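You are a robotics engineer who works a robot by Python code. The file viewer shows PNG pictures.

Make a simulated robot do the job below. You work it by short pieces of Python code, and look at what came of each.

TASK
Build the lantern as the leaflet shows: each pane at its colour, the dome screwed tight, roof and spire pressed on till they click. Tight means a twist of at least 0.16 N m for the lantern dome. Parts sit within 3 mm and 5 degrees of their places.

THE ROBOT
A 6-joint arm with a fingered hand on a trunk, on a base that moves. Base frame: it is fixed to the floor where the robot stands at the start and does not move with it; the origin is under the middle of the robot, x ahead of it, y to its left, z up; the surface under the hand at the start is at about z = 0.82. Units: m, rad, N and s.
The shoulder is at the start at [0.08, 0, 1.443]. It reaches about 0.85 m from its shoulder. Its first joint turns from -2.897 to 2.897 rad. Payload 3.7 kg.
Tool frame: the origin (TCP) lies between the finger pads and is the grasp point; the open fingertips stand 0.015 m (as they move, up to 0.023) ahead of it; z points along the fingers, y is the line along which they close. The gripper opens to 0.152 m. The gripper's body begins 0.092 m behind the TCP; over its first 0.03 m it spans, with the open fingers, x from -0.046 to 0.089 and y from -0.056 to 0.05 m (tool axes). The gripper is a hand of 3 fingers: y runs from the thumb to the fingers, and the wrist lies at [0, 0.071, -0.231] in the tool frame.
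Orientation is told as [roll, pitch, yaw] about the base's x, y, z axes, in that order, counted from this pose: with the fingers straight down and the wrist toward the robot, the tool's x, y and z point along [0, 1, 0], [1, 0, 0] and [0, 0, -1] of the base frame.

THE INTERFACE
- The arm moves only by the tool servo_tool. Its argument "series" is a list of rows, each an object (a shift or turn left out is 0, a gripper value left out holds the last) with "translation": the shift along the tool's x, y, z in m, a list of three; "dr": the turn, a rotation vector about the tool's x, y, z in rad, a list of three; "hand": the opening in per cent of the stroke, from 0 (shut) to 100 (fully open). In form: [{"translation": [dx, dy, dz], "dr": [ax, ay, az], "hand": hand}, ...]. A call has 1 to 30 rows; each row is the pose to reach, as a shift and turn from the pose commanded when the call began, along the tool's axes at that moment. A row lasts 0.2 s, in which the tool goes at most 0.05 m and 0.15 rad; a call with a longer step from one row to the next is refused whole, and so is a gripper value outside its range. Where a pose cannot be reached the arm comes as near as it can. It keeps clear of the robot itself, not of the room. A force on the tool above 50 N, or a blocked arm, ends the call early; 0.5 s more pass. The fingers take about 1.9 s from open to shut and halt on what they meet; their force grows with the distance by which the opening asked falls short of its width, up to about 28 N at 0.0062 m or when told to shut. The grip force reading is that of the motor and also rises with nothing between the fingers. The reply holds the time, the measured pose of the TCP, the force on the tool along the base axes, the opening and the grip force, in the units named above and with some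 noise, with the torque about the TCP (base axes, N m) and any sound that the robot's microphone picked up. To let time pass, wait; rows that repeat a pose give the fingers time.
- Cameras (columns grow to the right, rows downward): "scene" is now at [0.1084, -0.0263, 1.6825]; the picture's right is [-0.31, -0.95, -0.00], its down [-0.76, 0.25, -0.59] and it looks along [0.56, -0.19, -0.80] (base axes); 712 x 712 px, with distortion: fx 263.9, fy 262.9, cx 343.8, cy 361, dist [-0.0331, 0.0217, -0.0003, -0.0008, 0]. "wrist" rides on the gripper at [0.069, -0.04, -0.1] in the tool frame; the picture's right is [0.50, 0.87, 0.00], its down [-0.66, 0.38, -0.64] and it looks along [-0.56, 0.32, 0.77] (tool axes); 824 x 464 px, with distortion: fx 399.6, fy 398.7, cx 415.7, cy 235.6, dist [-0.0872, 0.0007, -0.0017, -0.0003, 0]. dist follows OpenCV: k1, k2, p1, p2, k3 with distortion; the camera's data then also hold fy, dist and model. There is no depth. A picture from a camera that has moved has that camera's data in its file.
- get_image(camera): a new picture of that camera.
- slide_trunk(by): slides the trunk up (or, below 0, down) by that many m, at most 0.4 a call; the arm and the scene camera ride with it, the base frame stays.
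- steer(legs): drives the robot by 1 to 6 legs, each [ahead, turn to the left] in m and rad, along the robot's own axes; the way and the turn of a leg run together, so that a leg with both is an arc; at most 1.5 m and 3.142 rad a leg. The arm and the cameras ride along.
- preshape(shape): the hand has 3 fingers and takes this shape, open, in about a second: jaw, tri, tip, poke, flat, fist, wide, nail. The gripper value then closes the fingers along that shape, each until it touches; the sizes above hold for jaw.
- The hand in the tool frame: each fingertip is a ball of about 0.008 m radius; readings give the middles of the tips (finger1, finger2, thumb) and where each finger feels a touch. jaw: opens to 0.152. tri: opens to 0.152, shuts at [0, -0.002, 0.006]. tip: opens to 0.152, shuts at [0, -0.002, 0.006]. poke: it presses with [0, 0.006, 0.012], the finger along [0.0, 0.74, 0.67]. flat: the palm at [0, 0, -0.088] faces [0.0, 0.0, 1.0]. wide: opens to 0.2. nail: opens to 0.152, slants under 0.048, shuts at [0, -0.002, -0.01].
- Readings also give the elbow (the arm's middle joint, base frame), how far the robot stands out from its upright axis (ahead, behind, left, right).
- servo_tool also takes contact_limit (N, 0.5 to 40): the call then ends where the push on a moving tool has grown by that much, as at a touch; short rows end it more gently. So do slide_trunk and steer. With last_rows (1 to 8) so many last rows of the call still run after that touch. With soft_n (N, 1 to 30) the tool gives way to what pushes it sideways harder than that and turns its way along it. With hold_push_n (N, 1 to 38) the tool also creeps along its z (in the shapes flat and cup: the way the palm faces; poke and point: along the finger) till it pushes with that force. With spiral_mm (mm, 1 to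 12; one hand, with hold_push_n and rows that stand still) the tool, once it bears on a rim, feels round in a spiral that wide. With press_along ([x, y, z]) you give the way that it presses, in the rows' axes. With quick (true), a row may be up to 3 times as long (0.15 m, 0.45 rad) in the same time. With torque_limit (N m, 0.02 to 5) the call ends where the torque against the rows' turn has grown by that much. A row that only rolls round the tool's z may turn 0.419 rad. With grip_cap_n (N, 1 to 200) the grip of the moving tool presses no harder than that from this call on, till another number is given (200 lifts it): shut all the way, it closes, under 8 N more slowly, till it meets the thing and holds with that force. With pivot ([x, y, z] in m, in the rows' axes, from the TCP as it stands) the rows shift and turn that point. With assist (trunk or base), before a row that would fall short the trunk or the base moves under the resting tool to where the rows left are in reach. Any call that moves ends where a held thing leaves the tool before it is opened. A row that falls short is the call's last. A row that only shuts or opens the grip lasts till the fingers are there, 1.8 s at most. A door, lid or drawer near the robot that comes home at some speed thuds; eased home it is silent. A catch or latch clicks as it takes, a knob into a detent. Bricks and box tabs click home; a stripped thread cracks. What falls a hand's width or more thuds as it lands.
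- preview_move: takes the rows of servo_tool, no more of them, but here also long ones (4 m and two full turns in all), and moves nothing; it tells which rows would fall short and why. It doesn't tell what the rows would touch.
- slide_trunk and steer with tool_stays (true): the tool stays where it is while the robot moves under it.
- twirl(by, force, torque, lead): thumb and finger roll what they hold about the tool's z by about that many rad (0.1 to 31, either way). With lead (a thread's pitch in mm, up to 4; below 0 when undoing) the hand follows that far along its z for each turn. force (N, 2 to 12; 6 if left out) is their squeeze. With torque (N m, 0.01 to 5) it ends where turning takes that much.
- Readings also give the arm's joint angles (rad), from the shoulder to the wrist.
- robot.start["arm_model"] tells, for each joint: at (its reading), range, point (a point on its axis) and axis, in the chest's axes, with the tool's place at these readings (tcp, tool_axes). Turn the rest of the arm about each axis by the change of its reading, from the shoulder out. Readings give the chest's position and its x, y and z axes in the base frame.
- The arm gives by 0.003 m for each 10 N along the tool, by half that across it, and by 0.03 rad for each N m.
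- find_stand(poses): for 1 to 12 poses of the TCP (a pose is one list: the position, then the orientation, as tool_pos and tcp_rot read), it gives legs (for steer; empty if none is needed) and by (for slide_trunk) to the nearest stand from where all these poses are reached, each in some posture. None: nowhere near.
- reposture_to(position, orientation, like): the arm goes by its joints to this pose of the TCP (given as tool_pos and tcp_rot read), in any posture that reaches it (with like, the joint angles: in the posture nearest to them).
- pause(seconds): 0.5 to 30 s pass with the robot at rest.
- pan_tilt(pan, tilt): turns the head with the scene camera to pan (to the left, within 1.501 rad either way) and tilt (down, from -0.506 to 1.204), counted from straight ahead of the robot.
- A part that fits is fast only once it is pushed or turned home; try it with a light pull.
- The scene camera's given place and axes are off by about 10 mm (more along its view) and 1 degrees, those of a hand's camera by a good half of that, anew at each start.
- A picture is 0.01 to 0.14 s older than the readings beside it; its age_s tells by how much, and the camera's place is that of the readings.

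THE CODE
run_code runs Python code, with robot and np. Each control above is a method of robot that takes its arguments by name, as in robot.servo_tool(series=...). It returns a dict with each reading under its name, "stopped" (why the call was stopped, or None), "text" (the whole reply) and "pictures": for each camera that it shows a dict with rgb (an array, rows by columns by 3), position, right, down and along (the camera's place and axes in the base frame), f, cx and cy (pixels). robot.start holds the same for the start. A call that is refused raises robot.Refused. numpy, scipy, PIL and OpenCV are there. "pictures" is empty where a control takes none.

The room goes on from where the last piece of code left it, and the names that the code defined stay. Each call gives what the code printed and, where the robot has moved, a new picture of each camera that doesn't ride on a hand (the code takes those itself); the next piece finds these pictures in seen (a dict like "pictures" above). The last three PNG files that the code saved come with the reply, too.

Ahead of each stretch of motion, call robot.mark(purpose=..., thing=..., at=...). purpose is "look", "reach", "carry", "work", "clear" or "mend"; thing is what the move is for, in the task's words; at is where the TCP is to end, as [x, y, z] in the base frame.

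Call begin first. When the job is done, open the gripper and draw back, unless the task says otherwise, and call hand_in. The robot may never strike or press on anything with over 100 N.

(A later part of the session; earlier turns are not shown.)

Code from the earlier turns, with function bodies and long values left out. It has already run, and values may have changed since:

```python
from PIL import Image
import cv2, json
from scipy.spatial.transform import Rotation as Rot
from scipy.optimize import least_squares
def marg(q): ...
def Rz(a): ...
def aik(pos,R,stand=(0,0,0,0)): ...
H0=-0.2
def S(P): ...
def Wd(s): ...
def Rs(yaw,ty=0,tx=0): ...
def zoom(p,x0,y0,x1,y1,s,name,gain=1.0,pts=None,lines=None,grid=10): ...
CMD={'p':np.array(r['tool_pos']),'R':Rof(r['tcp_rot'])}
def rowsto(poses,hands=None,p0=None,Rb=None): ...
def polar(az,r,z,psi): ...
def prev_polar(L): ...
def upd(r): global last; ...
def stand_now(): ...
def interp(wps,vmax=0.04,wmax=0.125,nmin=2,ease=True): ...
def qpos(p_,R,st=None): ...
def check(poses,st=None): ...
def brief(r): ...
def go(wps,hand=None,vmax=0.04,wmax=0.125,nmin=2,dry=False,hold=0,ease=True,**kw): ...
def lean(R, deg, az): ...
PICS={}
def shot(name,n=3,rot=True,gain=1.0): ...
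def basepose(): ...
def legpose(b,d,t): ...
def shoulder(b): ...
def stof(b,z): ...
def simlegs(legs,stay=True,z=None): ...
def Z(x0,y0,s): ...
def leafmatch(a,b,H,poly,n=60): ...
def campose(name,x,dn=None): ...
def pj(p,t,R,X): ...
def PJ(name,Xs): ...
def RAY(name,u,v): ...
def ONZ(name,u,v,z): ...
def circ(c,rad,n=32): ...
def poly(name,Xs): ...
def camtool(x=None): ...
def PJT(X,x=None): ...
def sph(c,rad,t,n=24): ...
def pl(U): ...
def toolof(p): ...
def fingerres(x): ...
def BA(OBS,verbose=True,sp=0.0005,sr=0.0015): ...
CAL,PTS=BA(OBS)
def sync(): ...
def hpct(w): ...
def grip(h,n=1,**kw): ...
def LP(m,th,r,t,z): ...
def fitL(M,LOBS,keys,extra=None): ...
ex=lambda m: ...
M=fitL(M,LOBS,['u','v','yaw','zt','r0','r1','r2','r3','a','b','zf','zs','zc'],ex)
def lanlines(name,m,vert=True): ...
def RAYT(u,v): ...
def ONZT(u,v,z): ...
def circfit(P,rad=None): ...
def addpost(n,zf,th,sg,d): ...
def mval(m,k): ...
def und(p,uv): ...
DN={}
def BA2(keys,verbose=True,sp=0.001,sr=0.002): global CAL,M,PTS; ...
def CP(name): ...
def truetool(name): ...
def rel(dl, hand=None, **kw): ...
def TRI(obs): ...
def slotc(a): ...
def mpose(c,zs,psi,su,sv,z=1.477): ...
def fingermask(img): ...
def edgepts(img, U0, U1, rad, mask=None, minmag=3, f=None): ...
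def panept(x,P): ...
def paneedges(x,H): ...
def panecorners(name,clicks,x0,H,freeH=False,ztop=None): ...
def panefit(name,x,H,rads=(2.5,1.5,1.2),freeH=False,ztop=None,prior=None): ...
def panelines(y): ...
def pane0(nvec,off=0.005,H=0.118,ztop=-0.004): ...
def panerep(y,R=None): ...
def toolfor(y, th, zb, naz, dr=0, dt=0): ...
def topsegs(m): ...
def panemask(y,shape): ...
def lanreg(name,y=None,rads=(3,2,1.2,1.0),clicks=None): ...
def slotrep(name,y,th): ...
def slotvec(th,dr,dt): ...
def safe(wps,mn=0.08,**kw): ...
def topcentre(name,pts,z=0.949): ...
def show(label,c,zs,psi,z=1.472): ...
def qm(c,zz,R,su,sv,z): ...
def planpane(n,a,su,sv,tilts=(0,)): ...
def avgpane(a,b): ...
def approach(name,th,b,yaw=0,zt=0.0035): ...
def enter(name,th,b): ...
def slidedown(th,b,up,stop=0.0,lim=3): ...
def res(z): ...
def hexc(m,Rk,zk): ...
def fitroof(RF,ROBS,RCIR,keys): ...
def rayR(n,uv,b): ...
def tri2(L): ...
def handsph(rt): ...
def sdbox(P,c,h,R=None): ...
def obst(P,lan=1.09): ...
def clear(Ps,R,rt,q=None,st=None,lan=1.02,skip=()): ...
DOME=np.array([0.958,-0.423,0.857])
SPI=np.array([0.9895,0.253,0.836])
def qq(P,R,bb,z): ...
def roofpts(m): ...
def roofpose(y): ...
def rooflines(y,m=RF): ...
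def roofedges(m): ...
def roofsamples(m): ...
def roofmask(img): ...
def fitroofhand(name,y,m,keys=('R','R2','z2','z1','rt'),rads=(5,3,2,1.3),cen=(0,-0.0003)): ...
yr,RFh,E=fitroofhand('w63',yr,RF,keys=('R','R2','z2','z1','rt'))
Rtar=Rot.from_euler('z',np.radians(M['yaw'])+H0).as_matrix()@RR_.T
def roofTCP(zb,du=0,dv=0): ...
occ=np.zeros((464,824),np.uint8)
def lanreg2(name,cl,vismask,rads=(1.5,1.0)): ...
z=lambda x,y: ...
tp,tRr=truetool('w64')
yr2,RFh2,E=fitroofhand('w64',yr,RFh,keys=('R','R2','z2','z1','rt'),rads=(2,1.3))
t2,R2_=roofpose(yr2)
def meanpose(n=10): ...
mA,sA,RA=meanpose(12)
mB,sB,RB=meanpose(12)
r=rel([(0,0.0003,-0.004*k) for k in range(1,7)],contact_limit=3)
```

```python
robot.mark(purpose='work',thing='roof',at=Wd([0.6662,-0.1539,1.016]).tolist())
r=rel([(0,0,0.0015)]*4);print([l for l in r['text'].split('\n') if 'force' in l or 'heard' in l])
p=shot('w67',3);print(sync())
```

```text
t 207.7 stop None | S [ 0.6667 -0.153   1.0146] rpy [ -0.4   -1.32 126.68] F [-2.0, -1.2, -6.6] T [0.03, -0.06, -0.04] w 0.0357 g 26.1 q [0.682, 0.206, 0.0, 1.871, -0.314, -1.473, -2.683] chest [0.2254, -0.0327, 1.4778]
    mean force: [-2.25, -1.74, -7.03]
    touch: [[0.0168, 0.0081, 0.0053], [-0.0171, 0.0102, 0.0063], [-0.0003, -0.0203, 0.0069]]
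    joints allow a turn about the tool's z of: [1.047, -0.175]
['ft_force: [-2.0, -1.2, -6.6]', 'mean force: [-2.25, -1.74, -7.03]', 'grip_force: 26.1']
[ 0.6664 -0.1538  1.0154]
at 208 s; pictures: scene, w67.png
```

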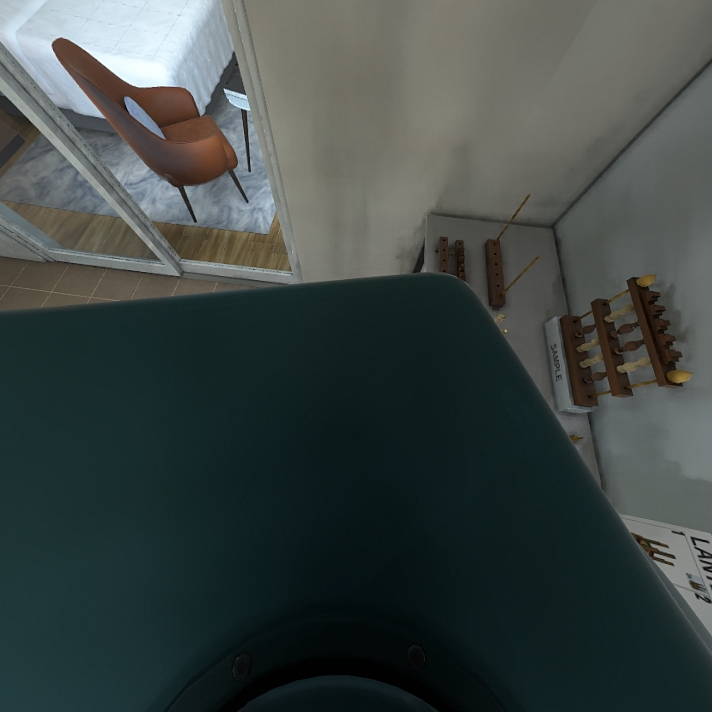

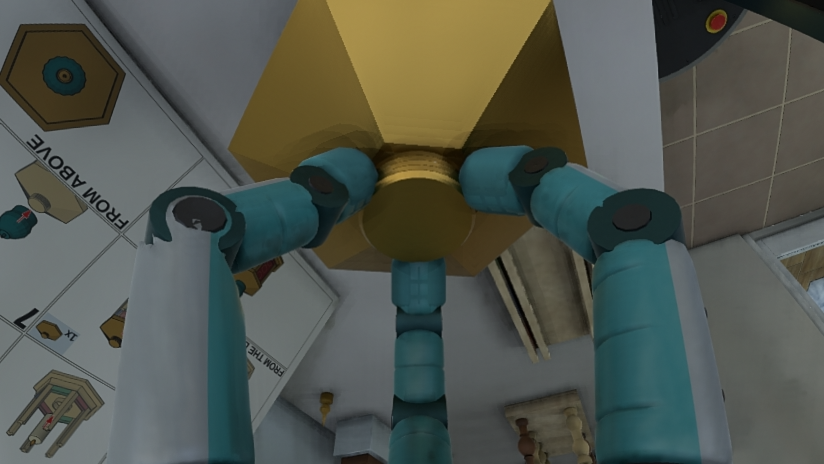

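```python
NECK=np.array([0.6666,-0.1547,1.0128])
print(robot.start['arm_model'])
print(DOME,SPI)
```

```text
{'at': [0.88383, 1.20585, 0.0, 0.38799, -0.58119, -2.0101, -1.02364], 'range': [[-2.86234, 2.86234], [-1.15192, 2.16421], [0.0, 0.0], [0.03491, 2.56563], [-2.86234, 2.86234], [-2.00713, 0.95993], [-3.00197, 3.00197]], 'point': [[0.08, 0.0003, 0.0983], [0.08, 0.0002, 0.0001], [0.1406, -0.0737, -0.0365], [0.2901, -0.256, -0.0889], [0.3437, -0.3213, -0.122], [0.4565, -0.4589, -0.1179], [0.4115, -0.4589, -0.1715]], 'axis': [[0.0, -0.0002, -1.0], [-0.7732, -0.6342, 0.0001], [0.0, 0.0, 0.0], [-0.7732, -0.6342, 0.0001], [0.634, -0.773, 0.0233], [-0.6543, -0.5201, 0.549], [-0.6427, -0.0001, -0.7661]], 'slides': [False, False, False, False, False, False, False], 'tcp': [0.3858, -0.4589, -0.3485], 'tool_axes': [[0.0, 1.0, -0.0002], [1.0, 0.0, 0.0001], [0.0001, -0.0002, -1.0]]}
[ 0.958 -0.423  0.857] [0.9895 0.253  0.836 ]
at 208 s; pictures: none, as the robot has not moved
```

```python
def ranges(r,zc,zt=1.035):
    # shoulder at origin facing +u; target r ahead
    st=stof(np.array([NECK[0]-r-0.08,NECK[1],0.]),zc);out=[]
    prev=[];tracks=[]
    for psi in range(-180,540,5):
        sols=[q for q in aik(Wd([NECK[0],NECK[1],zt]),Rs(psi),st) if marg(q)>0.05]
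        new=[]
        for q in sols:
            m=[tr for tr in prev if np.abs(tr['q']-q).max()<0.5]
            if m: tr=m[0];tr['q']=q;tr['b']=psi
            else: tr={'q':q,'a':psi,'b':psi,'q0':q};tracks.append(tr)
            new.append(tr)
        prev=new
    return sorted({(tr['a'],tr['b'],round(tr['q0'][5],1)) for tr in tracks if -180<tr['a']<=180})
for zc in (1.477,1.40,1.3,1.2):
    for r_ in (0.3,0.4,0.5,0.6,0.68):
        print(zc,r_,[(a,b,float(c)) for a,b,c in ranges(r_,zc)])
```

```text
1.477 0.3 [(-165, -115, -1.6), (115, 165, -1.9)]
1.477 0.4 [(-165, -105, -1.5), (105, 165, -1.9)]
1.477 0.5 [(-165, -80, -1.3), (80, 165, -1.9)]
1.477 0.6 [(-170, -120, -1.0), (120, 170, -1.2)]
1.477 0.68 []
1.4 0.3 [(-160, -150, -1.9), (150, 160, -2.0)]
1.4 0.4 [(-165, -125, -1.8), (125, 165, -2.0)]
1.4 0.5 [(-165, -100, -1.6), (100, 165, -1.9)]
1.4 0.6 [(-165, -100, -1.3), (100, 170, -1.5)]
1.4 0.68 []
1.3 0.3 []
1.3 0.4 []
1.3 0.5 [(-160, -130, -1.9), (130, 160, -2.0)]
1.3 0.6 [(-165, -90, -1.5), (90, 165, -1.8)]
1.3 0.68 []
1.2 0.3 []
1.2 0.4 []
1.2 0.5 []
1.2 0.6 [(-165, -95, -1.7), (95, 165, -1.9)]
1.2 0.68 []
at 208 s; pictures: none, as the robot has not moved
```

```python
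L=[]
for n in PICS:
    try:
        t,R=CP(n);d=Wd(DOME)-t;c=R.T@d
        if c[2]>0 and np.hypot(c[0],c[1])/c[2]<1.2:
            u=PJ(n,DOME)[0];H_,W_=PICS[n]['rgb'].shape[:2]
            if 0<u[0]<W_ and 0<u[1]<H_: L.append((n,u.round(),round(np.linalg.norm(d),2),S(t).round(2)))
    except Exception as e: pass
for l in L: print(l)
tiles=[]
for n,u,d,_ in sorted(L,key=lambda l:l[2])[:12]:
    a=PICS[n]['rgb'];s=5;Mx=np.array([[s,0,-(u[0]-35)*s],[0,s,-(u[1]-35)*s]],float)
    im=np.ascontiguousarray(np.clip(cv2.warpAffine(a,Mx,(350,350),flags=cv2.INTER_CUBIC)*1.6,0,255).astype(np.uint8));cv2.putText(im,n,(5,20),0,0.6,(255,255,0),1);tiles.append(im)
while len(tiles)%4: tiles.append(np.zeros_like(tiles[0]))
Image.fromarray(np.vstack([np.hstack(tiles[i:i+4]) for i in range(0,len(tiles),4)])).save('z.png')
```

```text
('w0', array([649., 318.]), np.float64(0.65), array([ 0.41, -0.31,  1.2 ]))
('w1', array([253., 202.]), np.float64(0.56), array([ 0.49, -0.36,  1.15]))
('w2', array([206., 157.]), np.float64(0.5), array([ 0.55, -0.39,  1.15]))
('w3', array([204., 155.]), np.float64(0.5), array([ 0.56, -0.39,  1.15]))
('s1', array([409., 308.]), np.float64(1.26), array([ 0.1 , -0.01,  1.68]))
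('s3', array([429., 261.]), np.float64(1.13), array([ 0.25, -0.07,  1.67]))
('w4', array([145., 184.]), np.float64(0.37), array([ 0.7 , -0.48,  1.11]))
('w5', array([ 76., 265.]), np.float64(0.31), array([ 0.7 , -0.48,  1.02]))
('w6', array([ 56., 300.]), np.float64(0.3), array([ 0.7 , -0.48,  0.99]))
('w28', array([242., 306.]), np.float64(0.57), array([ 0.56, -0.2 ,  1.2 ]))
('w29', array([243., 310.]), np.float64(0.57), array([ 0.56, -0.2 ,  1.2 ]))
('w30', array([239., 318.]), np.float64(0.56), array([ 0.56, -0.2 ,  1.18]))
('w31', array([206., 396.]), np.float64(0.5), array([ 0.56, -0.2 ,  1.07]))
('w32', array([220., 359.]), np.float64(0.53), array([ 0.56, -0.2 ,  1.12]))
('w33', array([206., 391.]), np.float64(0.51), array([ 0.56, -0.2 ,  1.07]))
('w34', array([221., 357.]), np.float64(0.53), array([ 0.56, -0.2 ,  1.12]))
('w35', array([ 20., 351.]), np.float64(0.65), array([0.57, 0.04, 1.09]))
('w37', array([ 33., 347.]), np.float64(0.66), array([0.57, 0.04, 1.1 ]))
at 208 s; pictures: z.png
```

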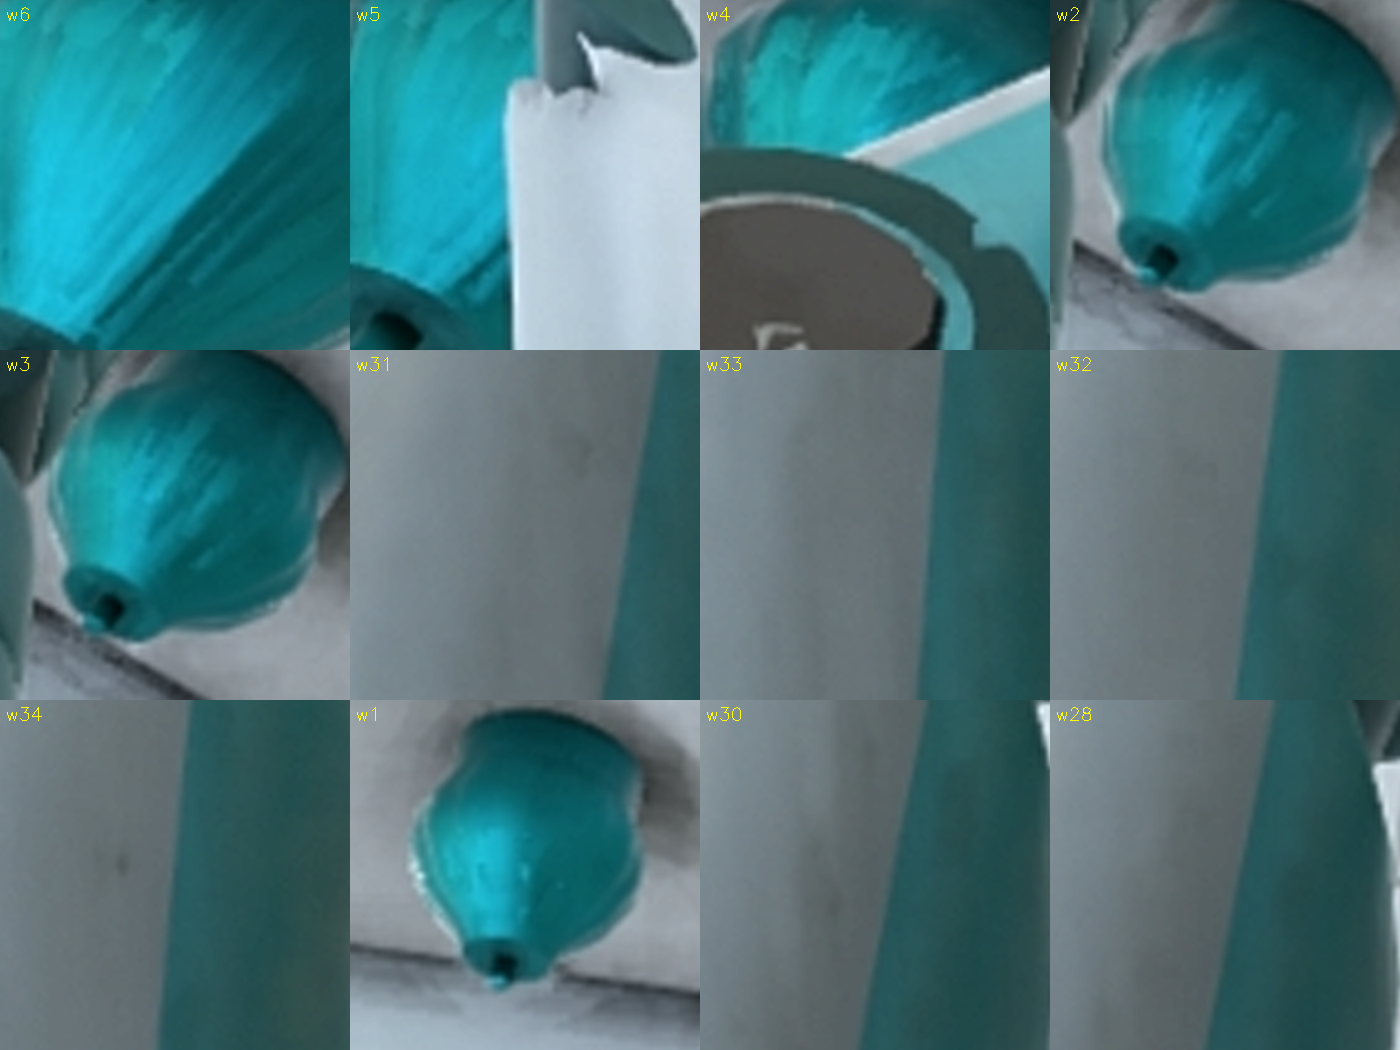

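```python
zoom(PICS['w6'],0,200,200,400,5,'z.png',gain=1.6,grid=10)
zoom(PICS['w2'],100,40,320,240,5,'z2.png',gain=1.6,grid=10)
res=[]
for (cu,cv,hd) in [(0.33,-0.2,-64),(0.33,-0.2,-40),(0.30,-0.2,-45),(0.33,-0.24,-64),(0.27,-0.2,-30)]:
    b=np.array([cu,cv,np.radians(hd)])
    for zc in (1.2,1.3,1.35):
        for psi in range(90,180,10):
            for ld,az in [(0,0)]+[(l,a) for l in (5,8,12) for a in (60,75,90,105,120)]:
                R=lean(Rs(psi),ld,az) if ld else Rs(psi);st=stof(b,zc);q=qpos(Wd(DOME),R,st)
                if q is None or marg(q)<0.15: continue
                c,k=clear(DOME,R,0.043,q,st,lan=1.015);res.append((round(c,4),k,cu,cv,hd,zc,psi,ld,az,round(marg(q),2)))
for ld in (0,5,8,12):
    print(ld);[print('  ',x) for x in sorted([x for x in res if x[7]==ld],reverse=True)[:6]]
```

```text
0
   (np.float64(0.0041), 'leaf', 0.33, -0.2, -40, 1.35, 150, 0, 0, np.float64(0.2))
   (np.float64(0.0041), 'leaf', 0.33, -0.2, -40, 1.3, 150, 0, 0, np.float64(0.15))
   (np.float64(0.0041), 'leaf', 0.33, -0.2, -64, 1.35, 150, 0, 0, np.float64(0.33))
   (np.float64(0.0041), 'leaf', 0.33, -0.2, -64, 1.3, 150, 0, 0, np.float64(0.23))
   (np.float64(0.0041), 'leaf', 0.33, -0.2, -64, 1.2, 150, 0, 0, np.float64(0.15))
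   (np.float64(0.0041), 'leaf', 0.33, -0.24, -64, 1.35, 150, 0, 0, np.float64(0.39))
5
   (np.float64(0.0167), 'leaf', 0.33, -0.2, -40, 1.35, 150, 5, 105, np.float64(0.16))
   (np.float64(0.0167), 'leaf', 0.33, -0.2, -64, 1.3, 150, 5, 105, np.float64(0.2))
   (np.float64(0.0167), 'leaf', 0.33, -0.2, -64, 1.2, 150, 5, 105, np.float64(0.15))
   (np.float64(0.0167), 'leaf', 0.33, -0.24, -64, 1.35, 150, 5, 105, np.float64(0.34))
   (np.float64(0.0167), 'leaf', 0.33, -0.24, -64, 1.3, 150, 5, 105, np.float64(0.27))
   (np.float64(0.0167), 'leaf', 0.33, -0.24, -64, 1.2, 150, 5, 105, np.float64(0.21))
8
   (np.float64(0.0228), 'leaf', 0.33, -0.2, -64, 1.3, 150, 8, 105, np.float64(0.18))
   (np.float64(0.0228), 'leaf', 0.33, -0.2, -64, 1.2, 150, 8, 105, np.float64(0.15))
   (np.float64(0.0228), 'leaf', 0.33, -0.24, -64, 1.3, 150, 8, 105, np.float64(0.26))
   (np.float64(0.0228), 'leaf', 0.33, -0.24, -64, 1.2, 150, 8, 105, np.float64(0.21))
   (np.float64(0.0225), 'leaf', 0.33, -0.2, -40, 1.35, 140, 8, 90, np.float64(0.37))
   (np.float64(0.0225), 'leaf', 0.33, -0.2, -40, 1.3, 140, 8, 90, np.float64(0.32))
12
   (np.float64(0.0279), 'foot', 0.33, -0.2, -40, 1.35, 130, 12, 75, np.float64(0.56))
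   (np.float64(0.0279), 'foot', 0.33, -0.2, -40, 1.3, 130, 12, 75, np.float64(0.51))
   (np.float64(0.0279), 'foot', 0.33, -0.2, -40, 1.2, 130, 12, 75, np.float64(0.45))
   (np.float64(0.0279), 'foot', 0.33, -0.2, -64, 1.3, 130, 12, 75, np.float64(0.59))
   (np.float64(0.0279), 'foot', 0.33, -0.2, -64, 1.2, 130, 12, 75, np.float64(0.51))
   (np.float64(0.0279), 'foot', 0.33, -0.24, -64, 1.35, 130, 12, 75, np.float64(0.42))
at 208 s; pictures: z.png, z2.png
```

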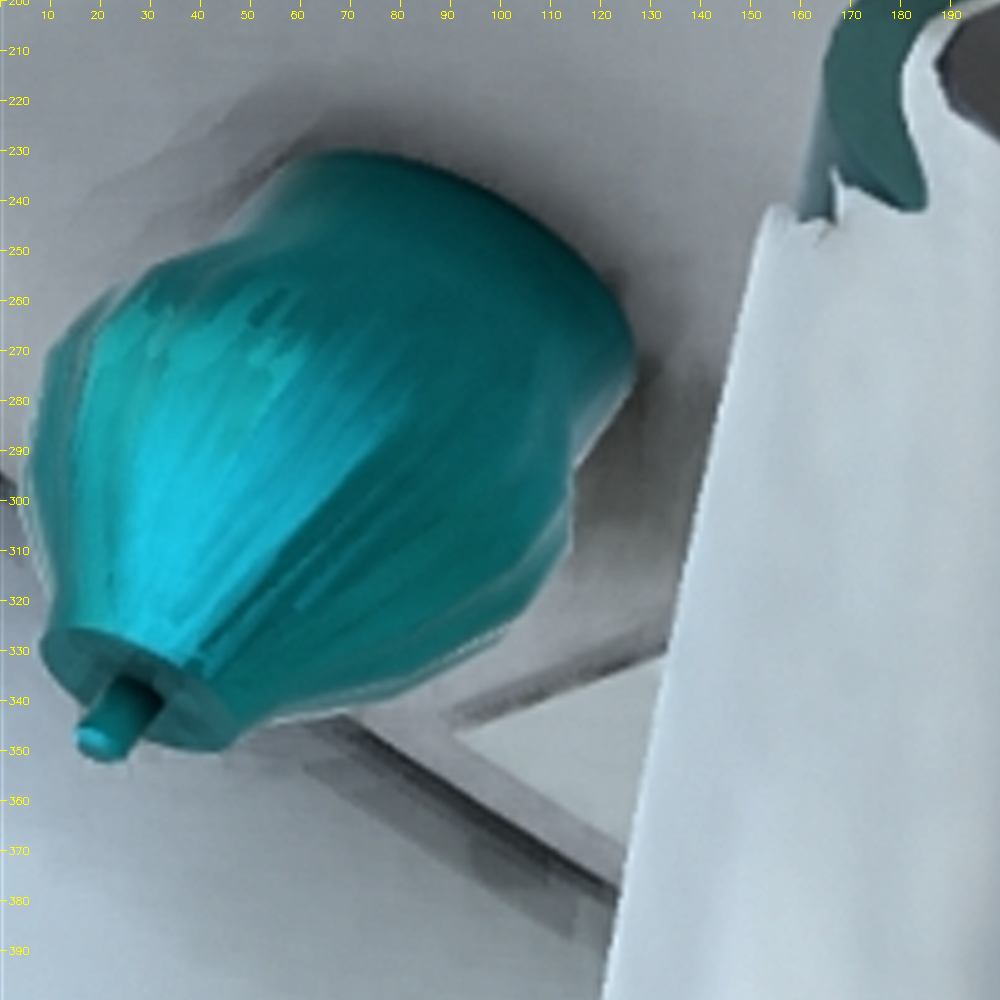

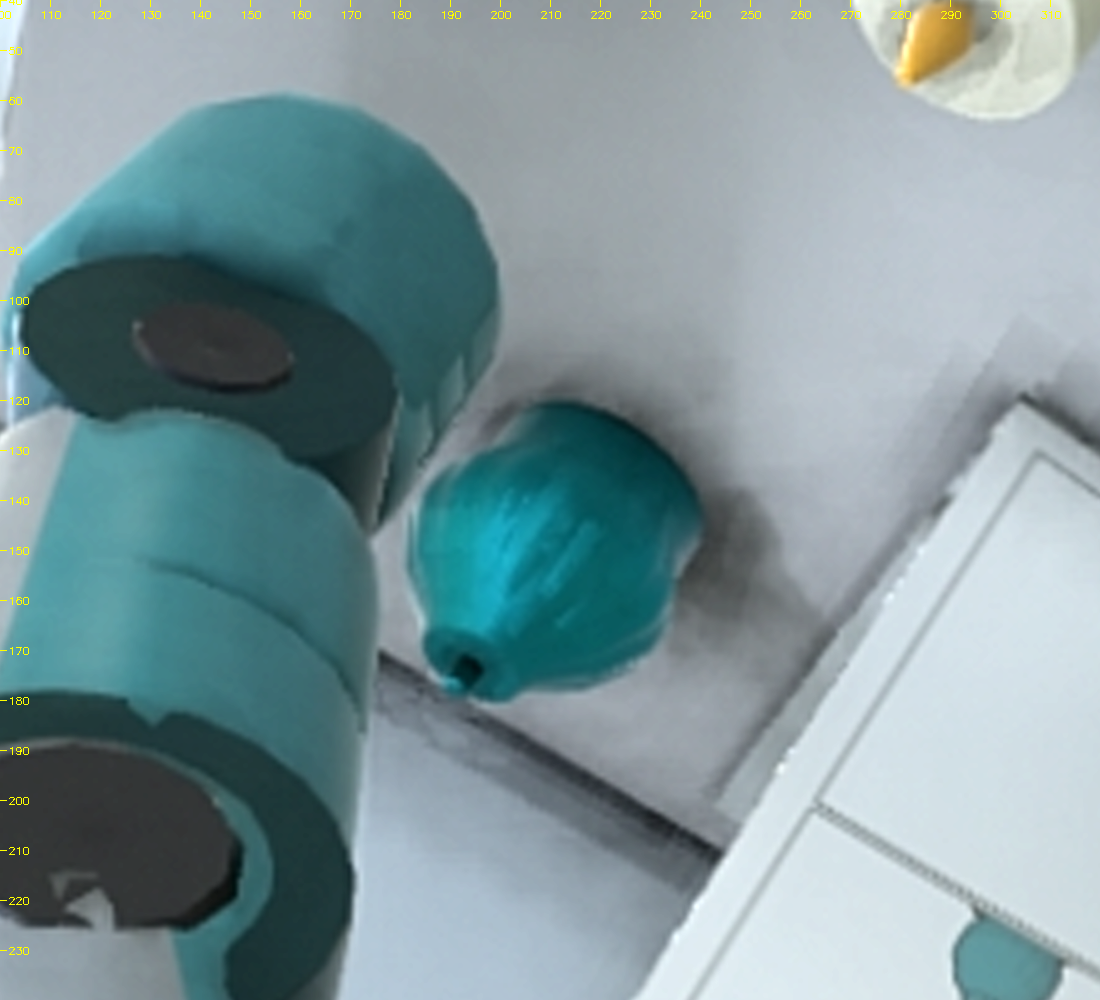

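```python
sync();keep=dict(CMD)
legs=[[0.02,np.radians(-70)],[0.235,np.radians(-14)]]
for P1,ps in [((0.74,-0.25,1.06),125),((0.76,-0.28,1.06),122),((0.76,-0.28,1.06),126),((0.78,-0.3,1.05),124),((0.76,-0.34,1.04),118)]:
    CMD['p'],CMD['R']=Wd(P1),Rs(ps);print(P1,ps,qq(P1,Rs(ps),basepose(),1.477),clear(P1,Rs(ps),0.084,lan=1.015));simlegs(legs)
CMD.update(keep)
b=basepose()
for d,t in legs:b=legpose(b,d,t)
bD=b
Rd=lean(Rs(138),10,90)
for zc in (1.477,1.42,1.38,1.35,1.3,1.25):
    print(zc,[qq(P,R,bD,zc) for P,R in [(DOME,Rd),(DOME+[-0.03,-0.02,0.06],Rd),(DOME+[-0.1,-0.03,0.1],Rd),((0.76,-0.28,1.06),Rs(126))]])
```

```text
(0.74, -0.25, 1.06) 125 0.26/1.50 (np.float64(0.029000000000000144), 'lantern')
centre [0.2451 0.0065] head -54.2 sh [ 0.2919 -0.0584] ['0.28/-26', '0.31/-5', '0.36/15', '0.41/36']
centre [ 0.3579 -0.199 ] head -68.2 sh [ 0.3876 -0.2733] ['0.39/45', '0.29/57', '0.20/69', '0.11/83']
(0.76, -0.28, 1.06) 122 0.31/1.30 (np.float64(0.03785478615035352), 'lantern')
centre [0.2451 0.0065] head -54.2 sh [ 0.2919 -0.0584] ['0.32/-28', '0.35/-7', '0.39/13', '0.44/34']
centre [ 0.3579 -0.199 ] head -68.2 sh [ 0.3876 -0.2733] ['0.44/42', '0.33/53', '0.24/64', '0.15/77']
(0.76, -0.28, 1.06) 126 0.23/1.32 (np.float64(0.043315401458921446), 'lantern')
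centre [0.2451 0.0065] head -54.2 sh [ 0.2919 -0.0584] ['0.25/-28', '0.28/-8', '0.32/13', '0.37/33']
centre [ 0.3579 -0.199 ] head -68.2 sh [ 0.3876 -0.2733] ['0.41/42', '0.36/52', '0.27/64', '0.18/77']
(0.78, -0.3, 1.05) 124 0.29/1.10 (np.float64(0.060112822116316585), 'lantern')
centre [0.2451 0.0065] head -54.2 sh [ 0.2919 -0.0584] ['0.30/-29', '0.33/-9', '0.37/12', '0.42/32']
centre [ 0.3579 -0.199 ] head -68.2 sh [ 0.3876 -0.2733] ['0.45/40', '0.43/50', '0.33/61', '0.24/73']
(0.76, -0.34, 1.04) 118 0.35/1.00 (np.float64(0.08400000000000013), 'lantern')
centre [0.2451 0.0065] head -54.2 sh [ 0.2919 -0.0584] ['0.35/-33', '0.37/-13', '0.41/7', '0.46/27']
centre [ 0.3579 -0.199 ] head -68.2 sh [ 0.3876 -0.2733] ['0.48/35', '0.45/44', '0.35/55', '0.25/68']
1.477 ['X', 'X', '0.26/1.23', '0.18/2.03']
1.42 ['X', '0.36/0.84', '0.24/1.41', '0.01/2.14']
1.38 ['X', '0.34/1.01', '0.23/1.51', '-0.10/2.19']
1.35 ['0.45/0.62', '0.32/1.11', '0.22/1.57', '-0.18/2.21']
1.3 ['0.40/0.88', '0.30/1.23', '0.21/1.65', '-0.29/2.23']
1.25 ['0.37/1.04', '0.28/1.31', '0.17/1.69', '-0.37/2.23']
at 208 s; pictures: none, as the robot has not moved
```

```python
P1=np.array([0.78,-0.30,1.052])
robot.mark(purpose='clear',thing='roof',at=Wd(P1).tolist())
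r=grip(hpct(0.056),1)
assert 'touch' not in r['text']
sync()
r=safe([(Wd([0.668,-0.156,1.043]),Rs(126.5)),(Wd([0.70,-0.20,1.058]),Rs(126)),(Wd(P1),Rs(124))],hand=hpct(0.075))
p=shot('w68',4)
```

```text
t 209.8 stop None | S [ 0.6666 -0.1528  1.0144] rpy [ -0.69  -1.15 126.68] F [-0.2, 0.7, 0.1] T [0.0, 0.02, 0.01] w 0.0565 g 0.1 q [0.684, 0.204, 0.0, 1.871, -0.311, -1.468, -2.683] chest [0.2252, -0.0317, 1.4779]
    mean force: [-0.66, -0.66, -0.48]
    joints allow a turn about the tool's z of: [1.047, -0.175]
[[0.0313, 0.0175, 0.0057], [-0.0317, 0.0177, 0.0063], [-0.0004, -0.0364, 0.006]]
min margin 0.25
t 211.7 stop None | S [ 0.7807 -0.2988  1.0528] rpy [  0.52   0.   123.99] F [0.0, 0.5, -0.3] T [-0.02, 0.04, -0.02] w 0.0743 g 0.0 q [0.838, 0.74, 0.0, 1.1, -0.288, -1.199, -2.714] chest [0.2253, -0.0317, 1.4779]
    joints allow a turn about the tool's z of: [1.047, -0.175]
at 212 s; pictures: scene, w68.png
```

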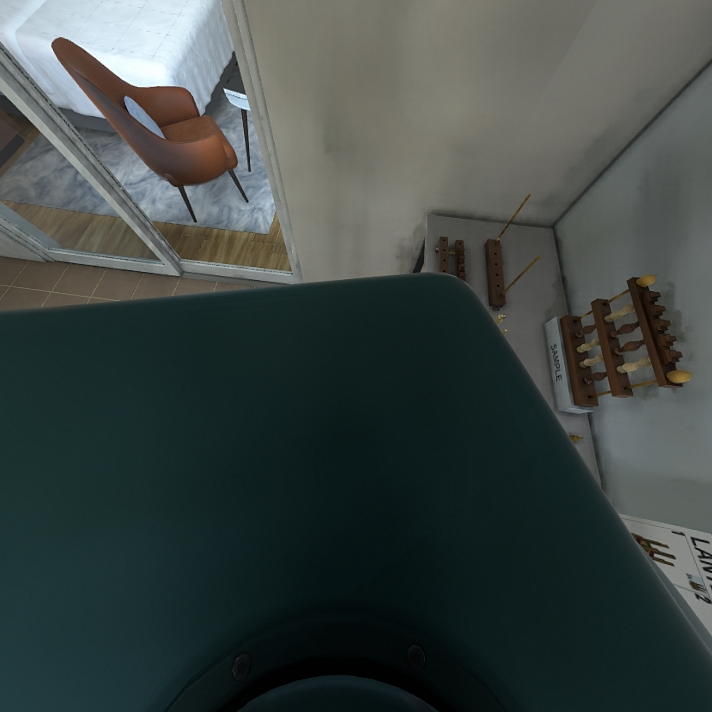

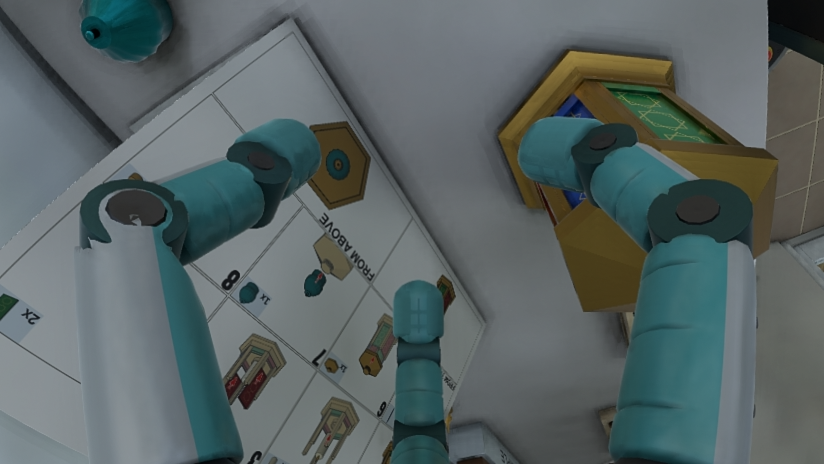

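```python
def roofworld(name,zn=1.0128,m=None,c=None,yaw=None):
    m=RFh if m is None else m;c=NECK if c is None else c;Rr=Rz(np.radians(M['yaw'] if yaw is None else yaw))
    P={k:PJ(name,v@Rr.T+[c[0],c[1],zn]) for k,v in roofpts(m).items()};L=[]
    for i in range(6):
        j=(i+1)%6;L+=[(P['E'][i],P['E'][j]),(P['E'][i],P['T'][i]),(P['T'][i],P['T'][j]),(P['B'][i],P['B'][j])]
    L+=list(zip(P['N'][:-1],P['N'][1:]));return L
zoom(PICS['w68'],490,30,800,330,3.6,'z.png',gain=1.8,lines=roofworld('w68')+lanlines('w68',M,True)[-30:],grid=20)
print(PJ('w68',[[0.958,-0.423,0.891],[0.958,-0.423,0.88]]))
zoom(PICS['w68'],50,0,200,100,6,'z2.png',gain=1.8,grid=10)
```

```text
[[90.1272 33.6483]
 [99.8889 29.4752]]
at 212 s; pictures: z.png, z2.png
```

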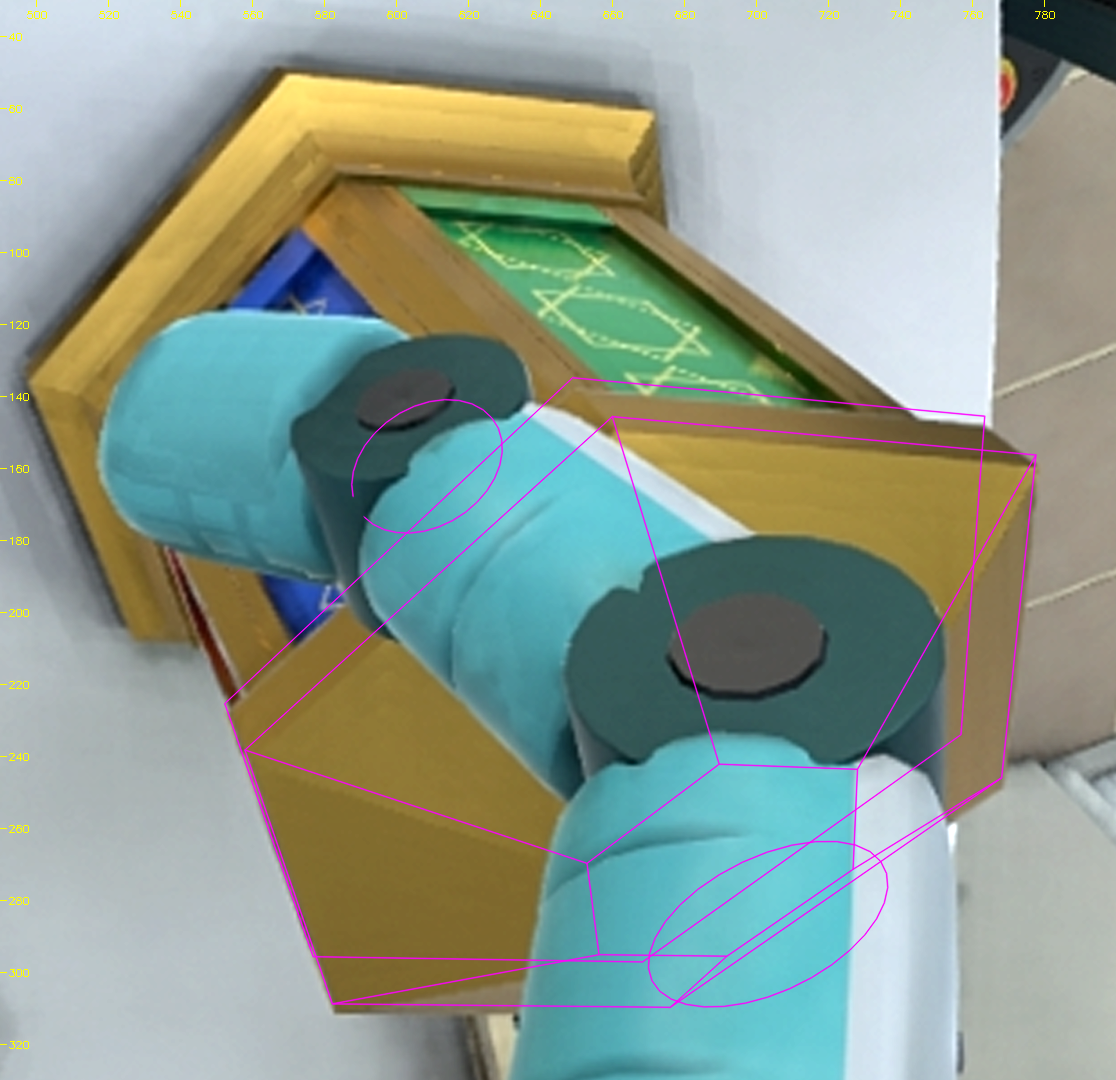

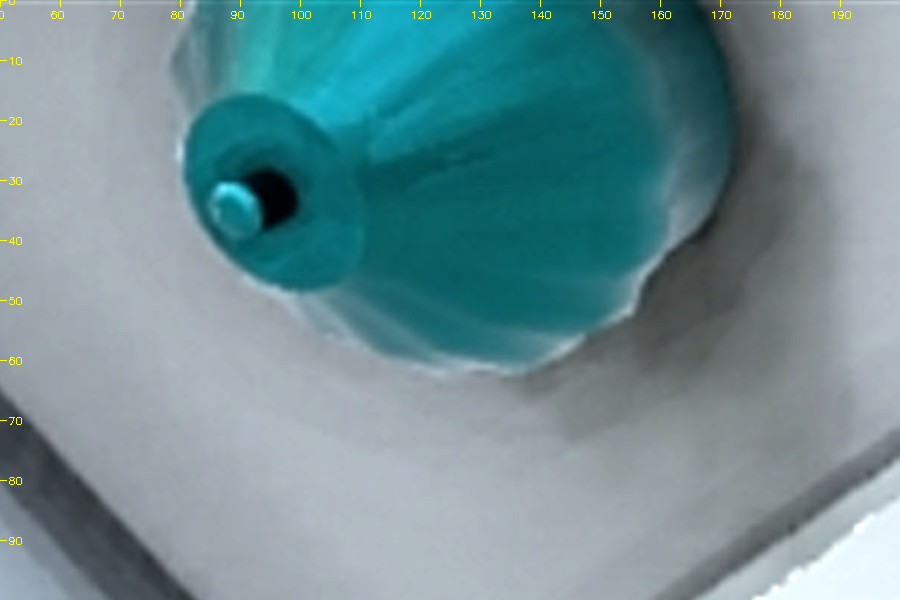

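```python
sync();simlegs(legs)
robot.mark(purpose='reach',thing='dome',at=Wd(DOME).tolist())
r=robot.steer(legs=[[float(a),float(b)] for a,b in legs],tool_stays=True);upd(r);brief(r);print(basepose(),np.degrees(basepose()[2]),shoulder(basepose()))
if not r['stopped']:
    r=robot.preshape(shape='tip');upd(r);print(r['text'])
p=shot('w69',4);print(sync())
```

```text
centre [0.2448 0.0075] head -54.2 sh [ 0.2916 -0.0574] ['0.30/-28', '0.33/-8', '0.37/12', '0.42/32']
centre [ 0.3576 -0.198 ] head -68.2 sh [ 0.3873 -0.2723] ['0.45/41', '0.41/50', '0.32/61', '0.23/74']
t 227.0 stop None | S [ 0.7822 -0.2991  1.0532] rpy [  0.23  -0.06 124.05] F [-0.8, 0.2, 0.0] T [0.02, 0.01, 0.01] w 0.0743 g 0.1 q [-1.295, 0.276, 0.0, 1.922, -0.613, -1.773, -2.335] chest [0.3097, -0.2662, 1.4767]
[ 0.3564 -0.1994 -1.2035] -68.95606500493018 [ 0.3851 -0.274 ]
t: 227.9
tool_pos: [0.7072, -0.4483, 1.0531]
tcp_rot: [0.004, -0.001, 1.965]
ft_force: [-0.1, 1.0, -0.5]
wrist_torque: [0.01, -0.01, 0.05]
gripper_width: 0.1426
grip_force: 0.0
shape: tip
fingertips: [[0.072, 0.0414, 0.0061], [-0.0724, 0.042, 0.0069], [0.0, -0.083, 0.0069]]
joint angles: [-1.295, 0.278, 0.0, 1.922, -0.613, -1.773, -2.335]
elbow: [0.4501, -0.3582, 1.1585]
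trunk travel left (down, up): [-0.838, 0.002]
robot x, y, heading: [0.3098, -0.2664, -1.4]
stands out: [0.34, 0.268, 0.435, 0.304]
chest position: [0.3096, -0.2662, 1.4767]
chest axes: [[0.1674, -0.9859, 0.0], [0.9859, 0.1674, -0.0001], [0.0001, 0.0, 1.0]]
head pan, tilt: [1.452, 1.201]
[ 0.7818 -0.2987  1.0533]
at 228 s; pictures: scene, w69.png
```

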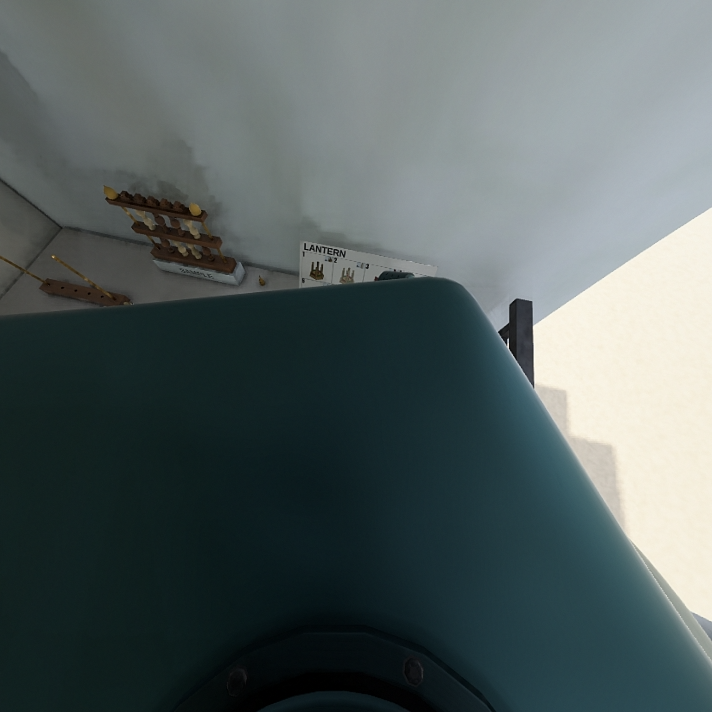

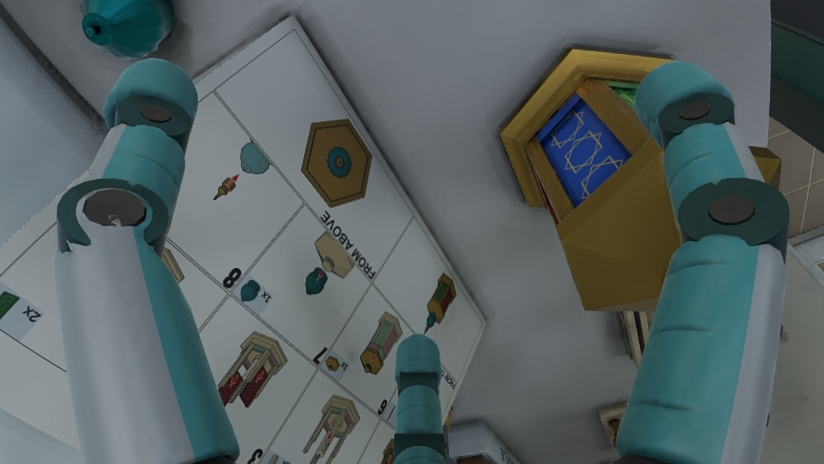

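```python
bD=basepose();Rd=lean(Rs(138),10,90)
P2=np.array([0.945,-0.446,1.065]);dz=-0.14
st=stof(bD,1.477)
wps=[(Wd([0.85,-0.415,1.06]),lean(Rs(131),5,90)),(Wd(P2),Rd)]
ps=interp(wps)
for i,(p_,R) in enumerate(ps):
    q=qpos(p_,R,st);rt=max(0.047,0.084-0.008*(i+1));c=clear(S(p_),R,rt,q,st,lan=1.015);print(S(p_),round(marg(q),2),round(q[3],2),round(c[0],3),c[1])
for d in np.linspace(0,dz,5):
    st=stof(bD,1.477+d);P=P2+[0,0,d];q=qpos(Wd(P),Rd,st);c=clear(P,Rd,0.047,q,st,lan=1.015);print(P,round(c[0],3),c[1])
for f in (0.33,0.66,1):
    P=(P2+[0,0,dz])*(1-f)+DOME*f;q=qpos(Wd(P),Rd,st);c=clear(P,Rd,0.045,q,st,lan=1.015);print(P,round(marg(q),2),round(q[3],2),round(c[0],3),c[1])
print(PJT((Wd([0.958,-0.423,0.891])-Wd(P2+[0,0,dz]))@Rd),PJT((Wd([0.958,-0.423,0.83])-Wd(P2+[0,0,dz]))@Rd))
```

```text
[ 0.7885 -0.323   1.0544] 0.27 1.91 0.073 lantern
[ 0.8063 -0.3618  1.0563] 0.34 1.84 0.08 lantern
[ 0.8287 -0.3933  1.0583] 0.41 1.74 0.091 lantern
[ 0.8525 -0.4171  1.0602] 0.4 1.61 0.087 leaf
[ 0.8842 -0.4339  1.0622] 0.36 1.43 0.068 leaf
[ 0.9251 -0.4439  1.0641] 0.34 1.17 0.044 leaf
[ 0.945 -0.446  1.065] 0.33 1.02 0.032 leaf
[ 0.945 -0.446  1.065] 0.032 leaf
[ 0.945 -0.446  1.03 ] 0.021 leaf
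[ 0.945 -0.446  0.995] 0.015 leaf
[ 0.945 -0.446  0.96 ] 0.012 leaf
[ 0.945 -0.446  0.925] 0.014 leaf
[ 0.9493 -0.4384  0.9026] 0.36 0.93 0.018 leaf
[ 0.9536 -0.4308  0.8801] 0.39 0.83 0.024 leaf
[ 0.958 -0.423  0.857] 0.44 0.68 0.025 foot
[[396.8232 205.7433]] [[395.8718 125.8217]]
at 228 s; pictures: none, as the robot has not moved
```

```python
DPROF=np.array([(0.821,0.0225),(0.838,0.0225),(0.845,0.026),(0.851,0.0275),(0.858,0.026),(0.868,0.018),(0.877,0.0095),(0.882,0.009),(0.8825,0.003),(0.891,0.003)])
dzs=np.linspace(0.821,0.891,71);drs=np.interp(dzs,DPROF[:,0],DPROF[:,1])
def domeclear(Ps,R,rt,c=(0.958,-0.423)):
    H=handsph(rt);P=np.array(Ps)+H[:,:3]@(Rz(-H0)@R).T;rr=np.hypot(P[:,0]-c[0],P[:,1]-c[1])
    d=np.hypot(np.maximum(rr[:,None]-drs[None],0),P[:,2:3]-dzs[None]).min(1)-H[:,3];return d.min()
out=[]
st=stof(bD,1.337)
for psi in (120,128,136,144):
  for ld in (10,13,16):
    for az in (45,60,75,90):
        R=lean(Rs(psi),ld,az);ax=S(R[:,2])
        q=qpos(Wd(DOME),R,st)
        if q is None: continue
        cs=[clear(DOME-ax*s,R,0.044,qpos(Wd(DOME-ax*s),R,st),st,lan=1.015) for s in (0,0.02,0.04,0.06,0.08)]
        out.append((round(min(c[0] for c in cs),4),psi,ld,az,round(marg(q),2),[(round(c[0],3),c[1]) for c in cs][::2],round(min(domeclear(DOME-ax*s,R,0.044) for s in (0,0.01,0.02,0.03)),4)))
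for o in sorted(out,reverse=True)[:14]:print(o)
for o in [o for o in sorted(out,reverse=True) if o[2]==10][:3]:print(o)
```

```text
(np.float64(0.0317), 120, 16, 75, np.float64(0.61), [(np.float64(0.032), 'foot'), (np.float64(0.037), 'leaf'), (np.float64(0.032), 'leaf')], np.float64(0.0061))
(np.float64(0.0299), 128, 16, 90, np.float64(0.41), [(np.float64(0.03), 'foot'), (np.float64(0.036), 'leaf'), (np.float64(0.03), 'leaf')], np.float64(0.006))
(np.float64(0.0274), 120, 13, 75, np.float64(0.61), [(np.float64(0.029), 'leaf'), (np.float64(0.035), 'leaf'), (np.float64(0.027), 'leaf')], np.float64(0.0062))
(np.float64(0.0262), 120, 13, 90, np.float64(0.32), [(np.float64(0.026), 'leaf'), (np.float64(0.04), 'leaf'), (np.float64(0.033), 'leaf')], np.float64(0.0061))
(np.float64(0.0249), 128, 13, 90, np.float64(0.5), [(np.float64(0.028), 'foot'), (np.float64(0.032), 'leaf'), (np.float64(0.025), 'leaf')], np.float64(0.0062))
(np.float64(0.0247), 128, 16, 75, np.float64(0.6), [(np.float64(0.031), 'foot'), (np.float64(0.03), 'leaf'), (np.float64(0.025), 'leaf')], np.float64(0.0062))
(np.float64(0.0247), 120, 16, 60, np.float64(0.78), [(np.float64(0.032), 'foot'), (np.float64(0.031), 'leaf'), (np.float64(0.025), 'leaf')], np.float64(0.0063))
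(np.float64(0.0236), 136, 16, 90, np.float64(0.43), [(np.float64(0.029), 'foot'), (np.float64(0.028), 'leaf'), (np.float64(0.024), 'leaf')], np.float64(0.0061))
(np.float64(0.0211), 120, 13, 60, np.float64(0.77), [(np.float64(0.028), 'leaf'), (np.float64(0.029), 'leaf'), (np.float64(0.021), 'leaf')], np.float64(0.0063))
(np.float64(0.0207), 128, 10, 90, np.float64(0.55), [(np.float64(0.022), 'leaf'), (np.float64(0.029), 'leaf'), (np.float64(0.021), 'leaf')], np.float64(0.0063))
(np.float64(0.0198), 128, 13, 75, np.float64(0.63), [(np.float64(0.029), 'foot'), (np.float64(0.028), 'leaf'), (np.float64(0.02), 'leaf')], np.float64(0.0063))
(np.float64(0.0198), 120, 10, 75, np.float64(0.61), [(np.float64(0.02), 'leaf'), (np.float64(0.031), 'leaf'), (np.float64(0.024), 'leaf')], np.float64(0.0063))
(np.float64(0.019), 136, 16, 75, np.float64(0.43), [(np.float64(0.03), 'foot'), (np.float64(0.022), 'leaf'), (np.float64(0.019), 'leaf')], np.float64(0.0063))
(np.float64(0.019), 120, 10, 60, np.float64(0.73), [(np.float64(0.021), 'leaf'), (np.float64(0.027), 'leaf'), (np.float64(0.019), 'leaf')], np.float64(0.0063))
(np.float64(0.0207), 128, 10, 90, np.float64(0.55), [(np.float64(0.022), 'leaf'), (np.float64(0.029), 'leaf'), (np.float64(0.021), 'leaf')], np.float64(0.0063))
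(np.float64(0.0198), 120, 10, 75, np.float64(0.61), [(np.float64(0.02), 'leaf'), (np.float64(0.031), 'leaf'), (np.float64(0.024), 'leaf')], np.float64(0.0063))
(np.float64(0.019), 120, 10, 60, np.float64(0.73), [(np.float64(0.021), 'leaf'), (np.float64(0.027), 'leaf'), (np.float64(0.019), 'leaf')], np.float64(0.0063))
at 228 s; pictures: none, as the robot has not moved
```

```python
Rd=lean(Rs(124),13,83);axd=S(Rd[:,2])
for back in (0,0.15,0.25,0.33):
    bb=legpose(bD,-back,0);sh=shoulder(bb);d=NECK[:2]-sh;print(back,'r %.3f az %.0f'%(np.linalg.norm(d),np.degrees(np.arctan2(d[1],d[0]))))
    print('   ',[(psi,qq([NECK[0],NECK[1],1.075],lean(Rs(psi),13,psi-41),bb,1.477),qq([NECK[0],NECK[1],1.035],Rs(psi),bb,1.477)) for psi in (100,112,124,136,150,165)])
dz=-0.14
P3=DOME-axd*0.07+[-0.004,-0.004,0];P2=P3-[0,0,dz];print(P2,P3)
st=stof(bD,1.477)
wps=[(Wd([0.85,-0.415,1.06]),lean(Rs(124),7,83)),(Wd(P2),Rd)]
ps=interp(wps)
for i,(p_,R) in enumerate(ps):
    q=qpos(p_,R,st);rt=max(0.045,0.084-0.008*(i+1));c=clear(S(p_),R,rt,q,st,lan=1.015);print(S(p_),round(marg(q),2),round(q[3],2),round(c[0],3),c[1])
for d in np.linspace(0,dz,5):
    st=stof(bD,1.477+d);P=P2+[0,0,d];q=qpos(Wd(P),Rd,st);c=clear(P,Rd,0.045,q,st,lan=1.015);print(P,round(c[0],3),c[1],round(domeclear(P,Rd,0.045),3))
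```

```text
0 r 0.306 az 23
    [(100, '-0.30/2.27', '-0.28/2.00'), (112, '-0.20/2.30', '-0.17/2.05'), (124, '-0.11/2.32', '-0.05/2.10'), (136, '-0.03/2.33', '0.06/2.15'), (150, '0.05/2.34', '0.19/2.20'), (165, '0.11/2.34', '0.31/2.25')]
0.15 r 0.336 az -4
    [(100, '-0.07/2.22', '0.00/2.00'), (112, '0.01/2.23', '0.11/2.06'), (124, '0.08/2.24', '0.22/2.11'), (136, '0.13/2.24', '0.32/2.15'), (150, '0.16/2.23', '0.31/2.19'), (165, '0.06/2.20', '0.06/2.21')]
0.25 r 0.389 az -17
    [(100, '0.08/2.04', '0.19/1.87'), (112, '0.15/2.05', '0.29/1.92'), (124, '0.20/2.04', '0.38/1.97'), (136, '0.23/2.03', '0.32/2.00'), (150, '0.08/2.01', '0.09/2.03'), (165, '-0.13/1.97', '-0.18/2.04')]
0.33 r 0.442 az -25
    [(100, '0.21/1.82', '0.33/1.68'), (112, '0.27/1.82', '0.42/1.74'), (124, '0.31/1.81', '0.40/1.78'), (136, '0.18/1.79', '0.19/1.81'), (150, '-0.04/1.76', '-0.05/1.83'), (165, '-0.26/1.71', '-0.32/1.83')]
[ 0.9521 -0.4426  1.0652] [ 0.9521 -0.4426  0.9252]
[ 0.7875 -0.3205  1.0543] 0.26 1.91 0.073 lantern
[ 0.8026 -0.3559  1.056 ] 0.31 1.85 0.079 lantern
[ 0.8216 -0.3853  1.0577] 0.36 1.76 0.089 lantern
[ 0.8423 -0.4082  1.0594] 0.41 1.65 0.09 leaf
[ 0.865  -0.4247  1.0611] 0.46 1.52 0.077 leaf
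[ 0.8966 -0.4361  1.0628] 0.54 1.33 0.057 leaf
[ 0.9342 -0.442   1.0644] 0.57 1.07 0.034 leaf
[ 0.9521 -0.4426  1.0652] 0.6 0.91 0.025 leaf
[ 0.9521 -0.4426  1.0652] 0.025 leaf 0.16
[ 0.9521 -0.4426  1.0302] 0.02 leaf 0.127
[ 0.9521 -0.4426  0.9952] 0.018 leaf 0.096
[ 0.9521 -0.4426  0.9602] 0.02 leaf 0.066
[ 0.9521 -0.4426  0.9252] 0.028 leaf 0.034
at 228 s; pictures: none, as the robot has not moved
```

```python
P2=np.array([0.949,-0.451,1.068])
r=safe([(Wd([0.85,-0.42,1.06]),lean(Rs(124),7,83)),(Wd(P2),Rd)],hand=hpct(0.074))
print(r['fingertips'])
p=shot('w70',4)
```

```text
min margin 0.26
t 230.1 stop None | S [ 0.9487 -0.4521  1.0706] rpy [ -8.31  -9.97 124.62] F [0.7, 0.8, 0.8] T [-0.03, 0.01, 0.0] w 0.0742 g 0.1 q [-0.883, 0.873, 0.0, 0.915, -0.225, -1.295, -2.426] chest [0.3097, -0.2662, 1.4766]
    joints allow a turn about the tool's z of: [0.524, -0.524]
[[0.0371, 0.0219, 0.0068], [-0.0388, 0.0227, 0.0062], [0.0012, -0.046, 0.0057]]
at 230 s; pictures: scene, w70.png
```

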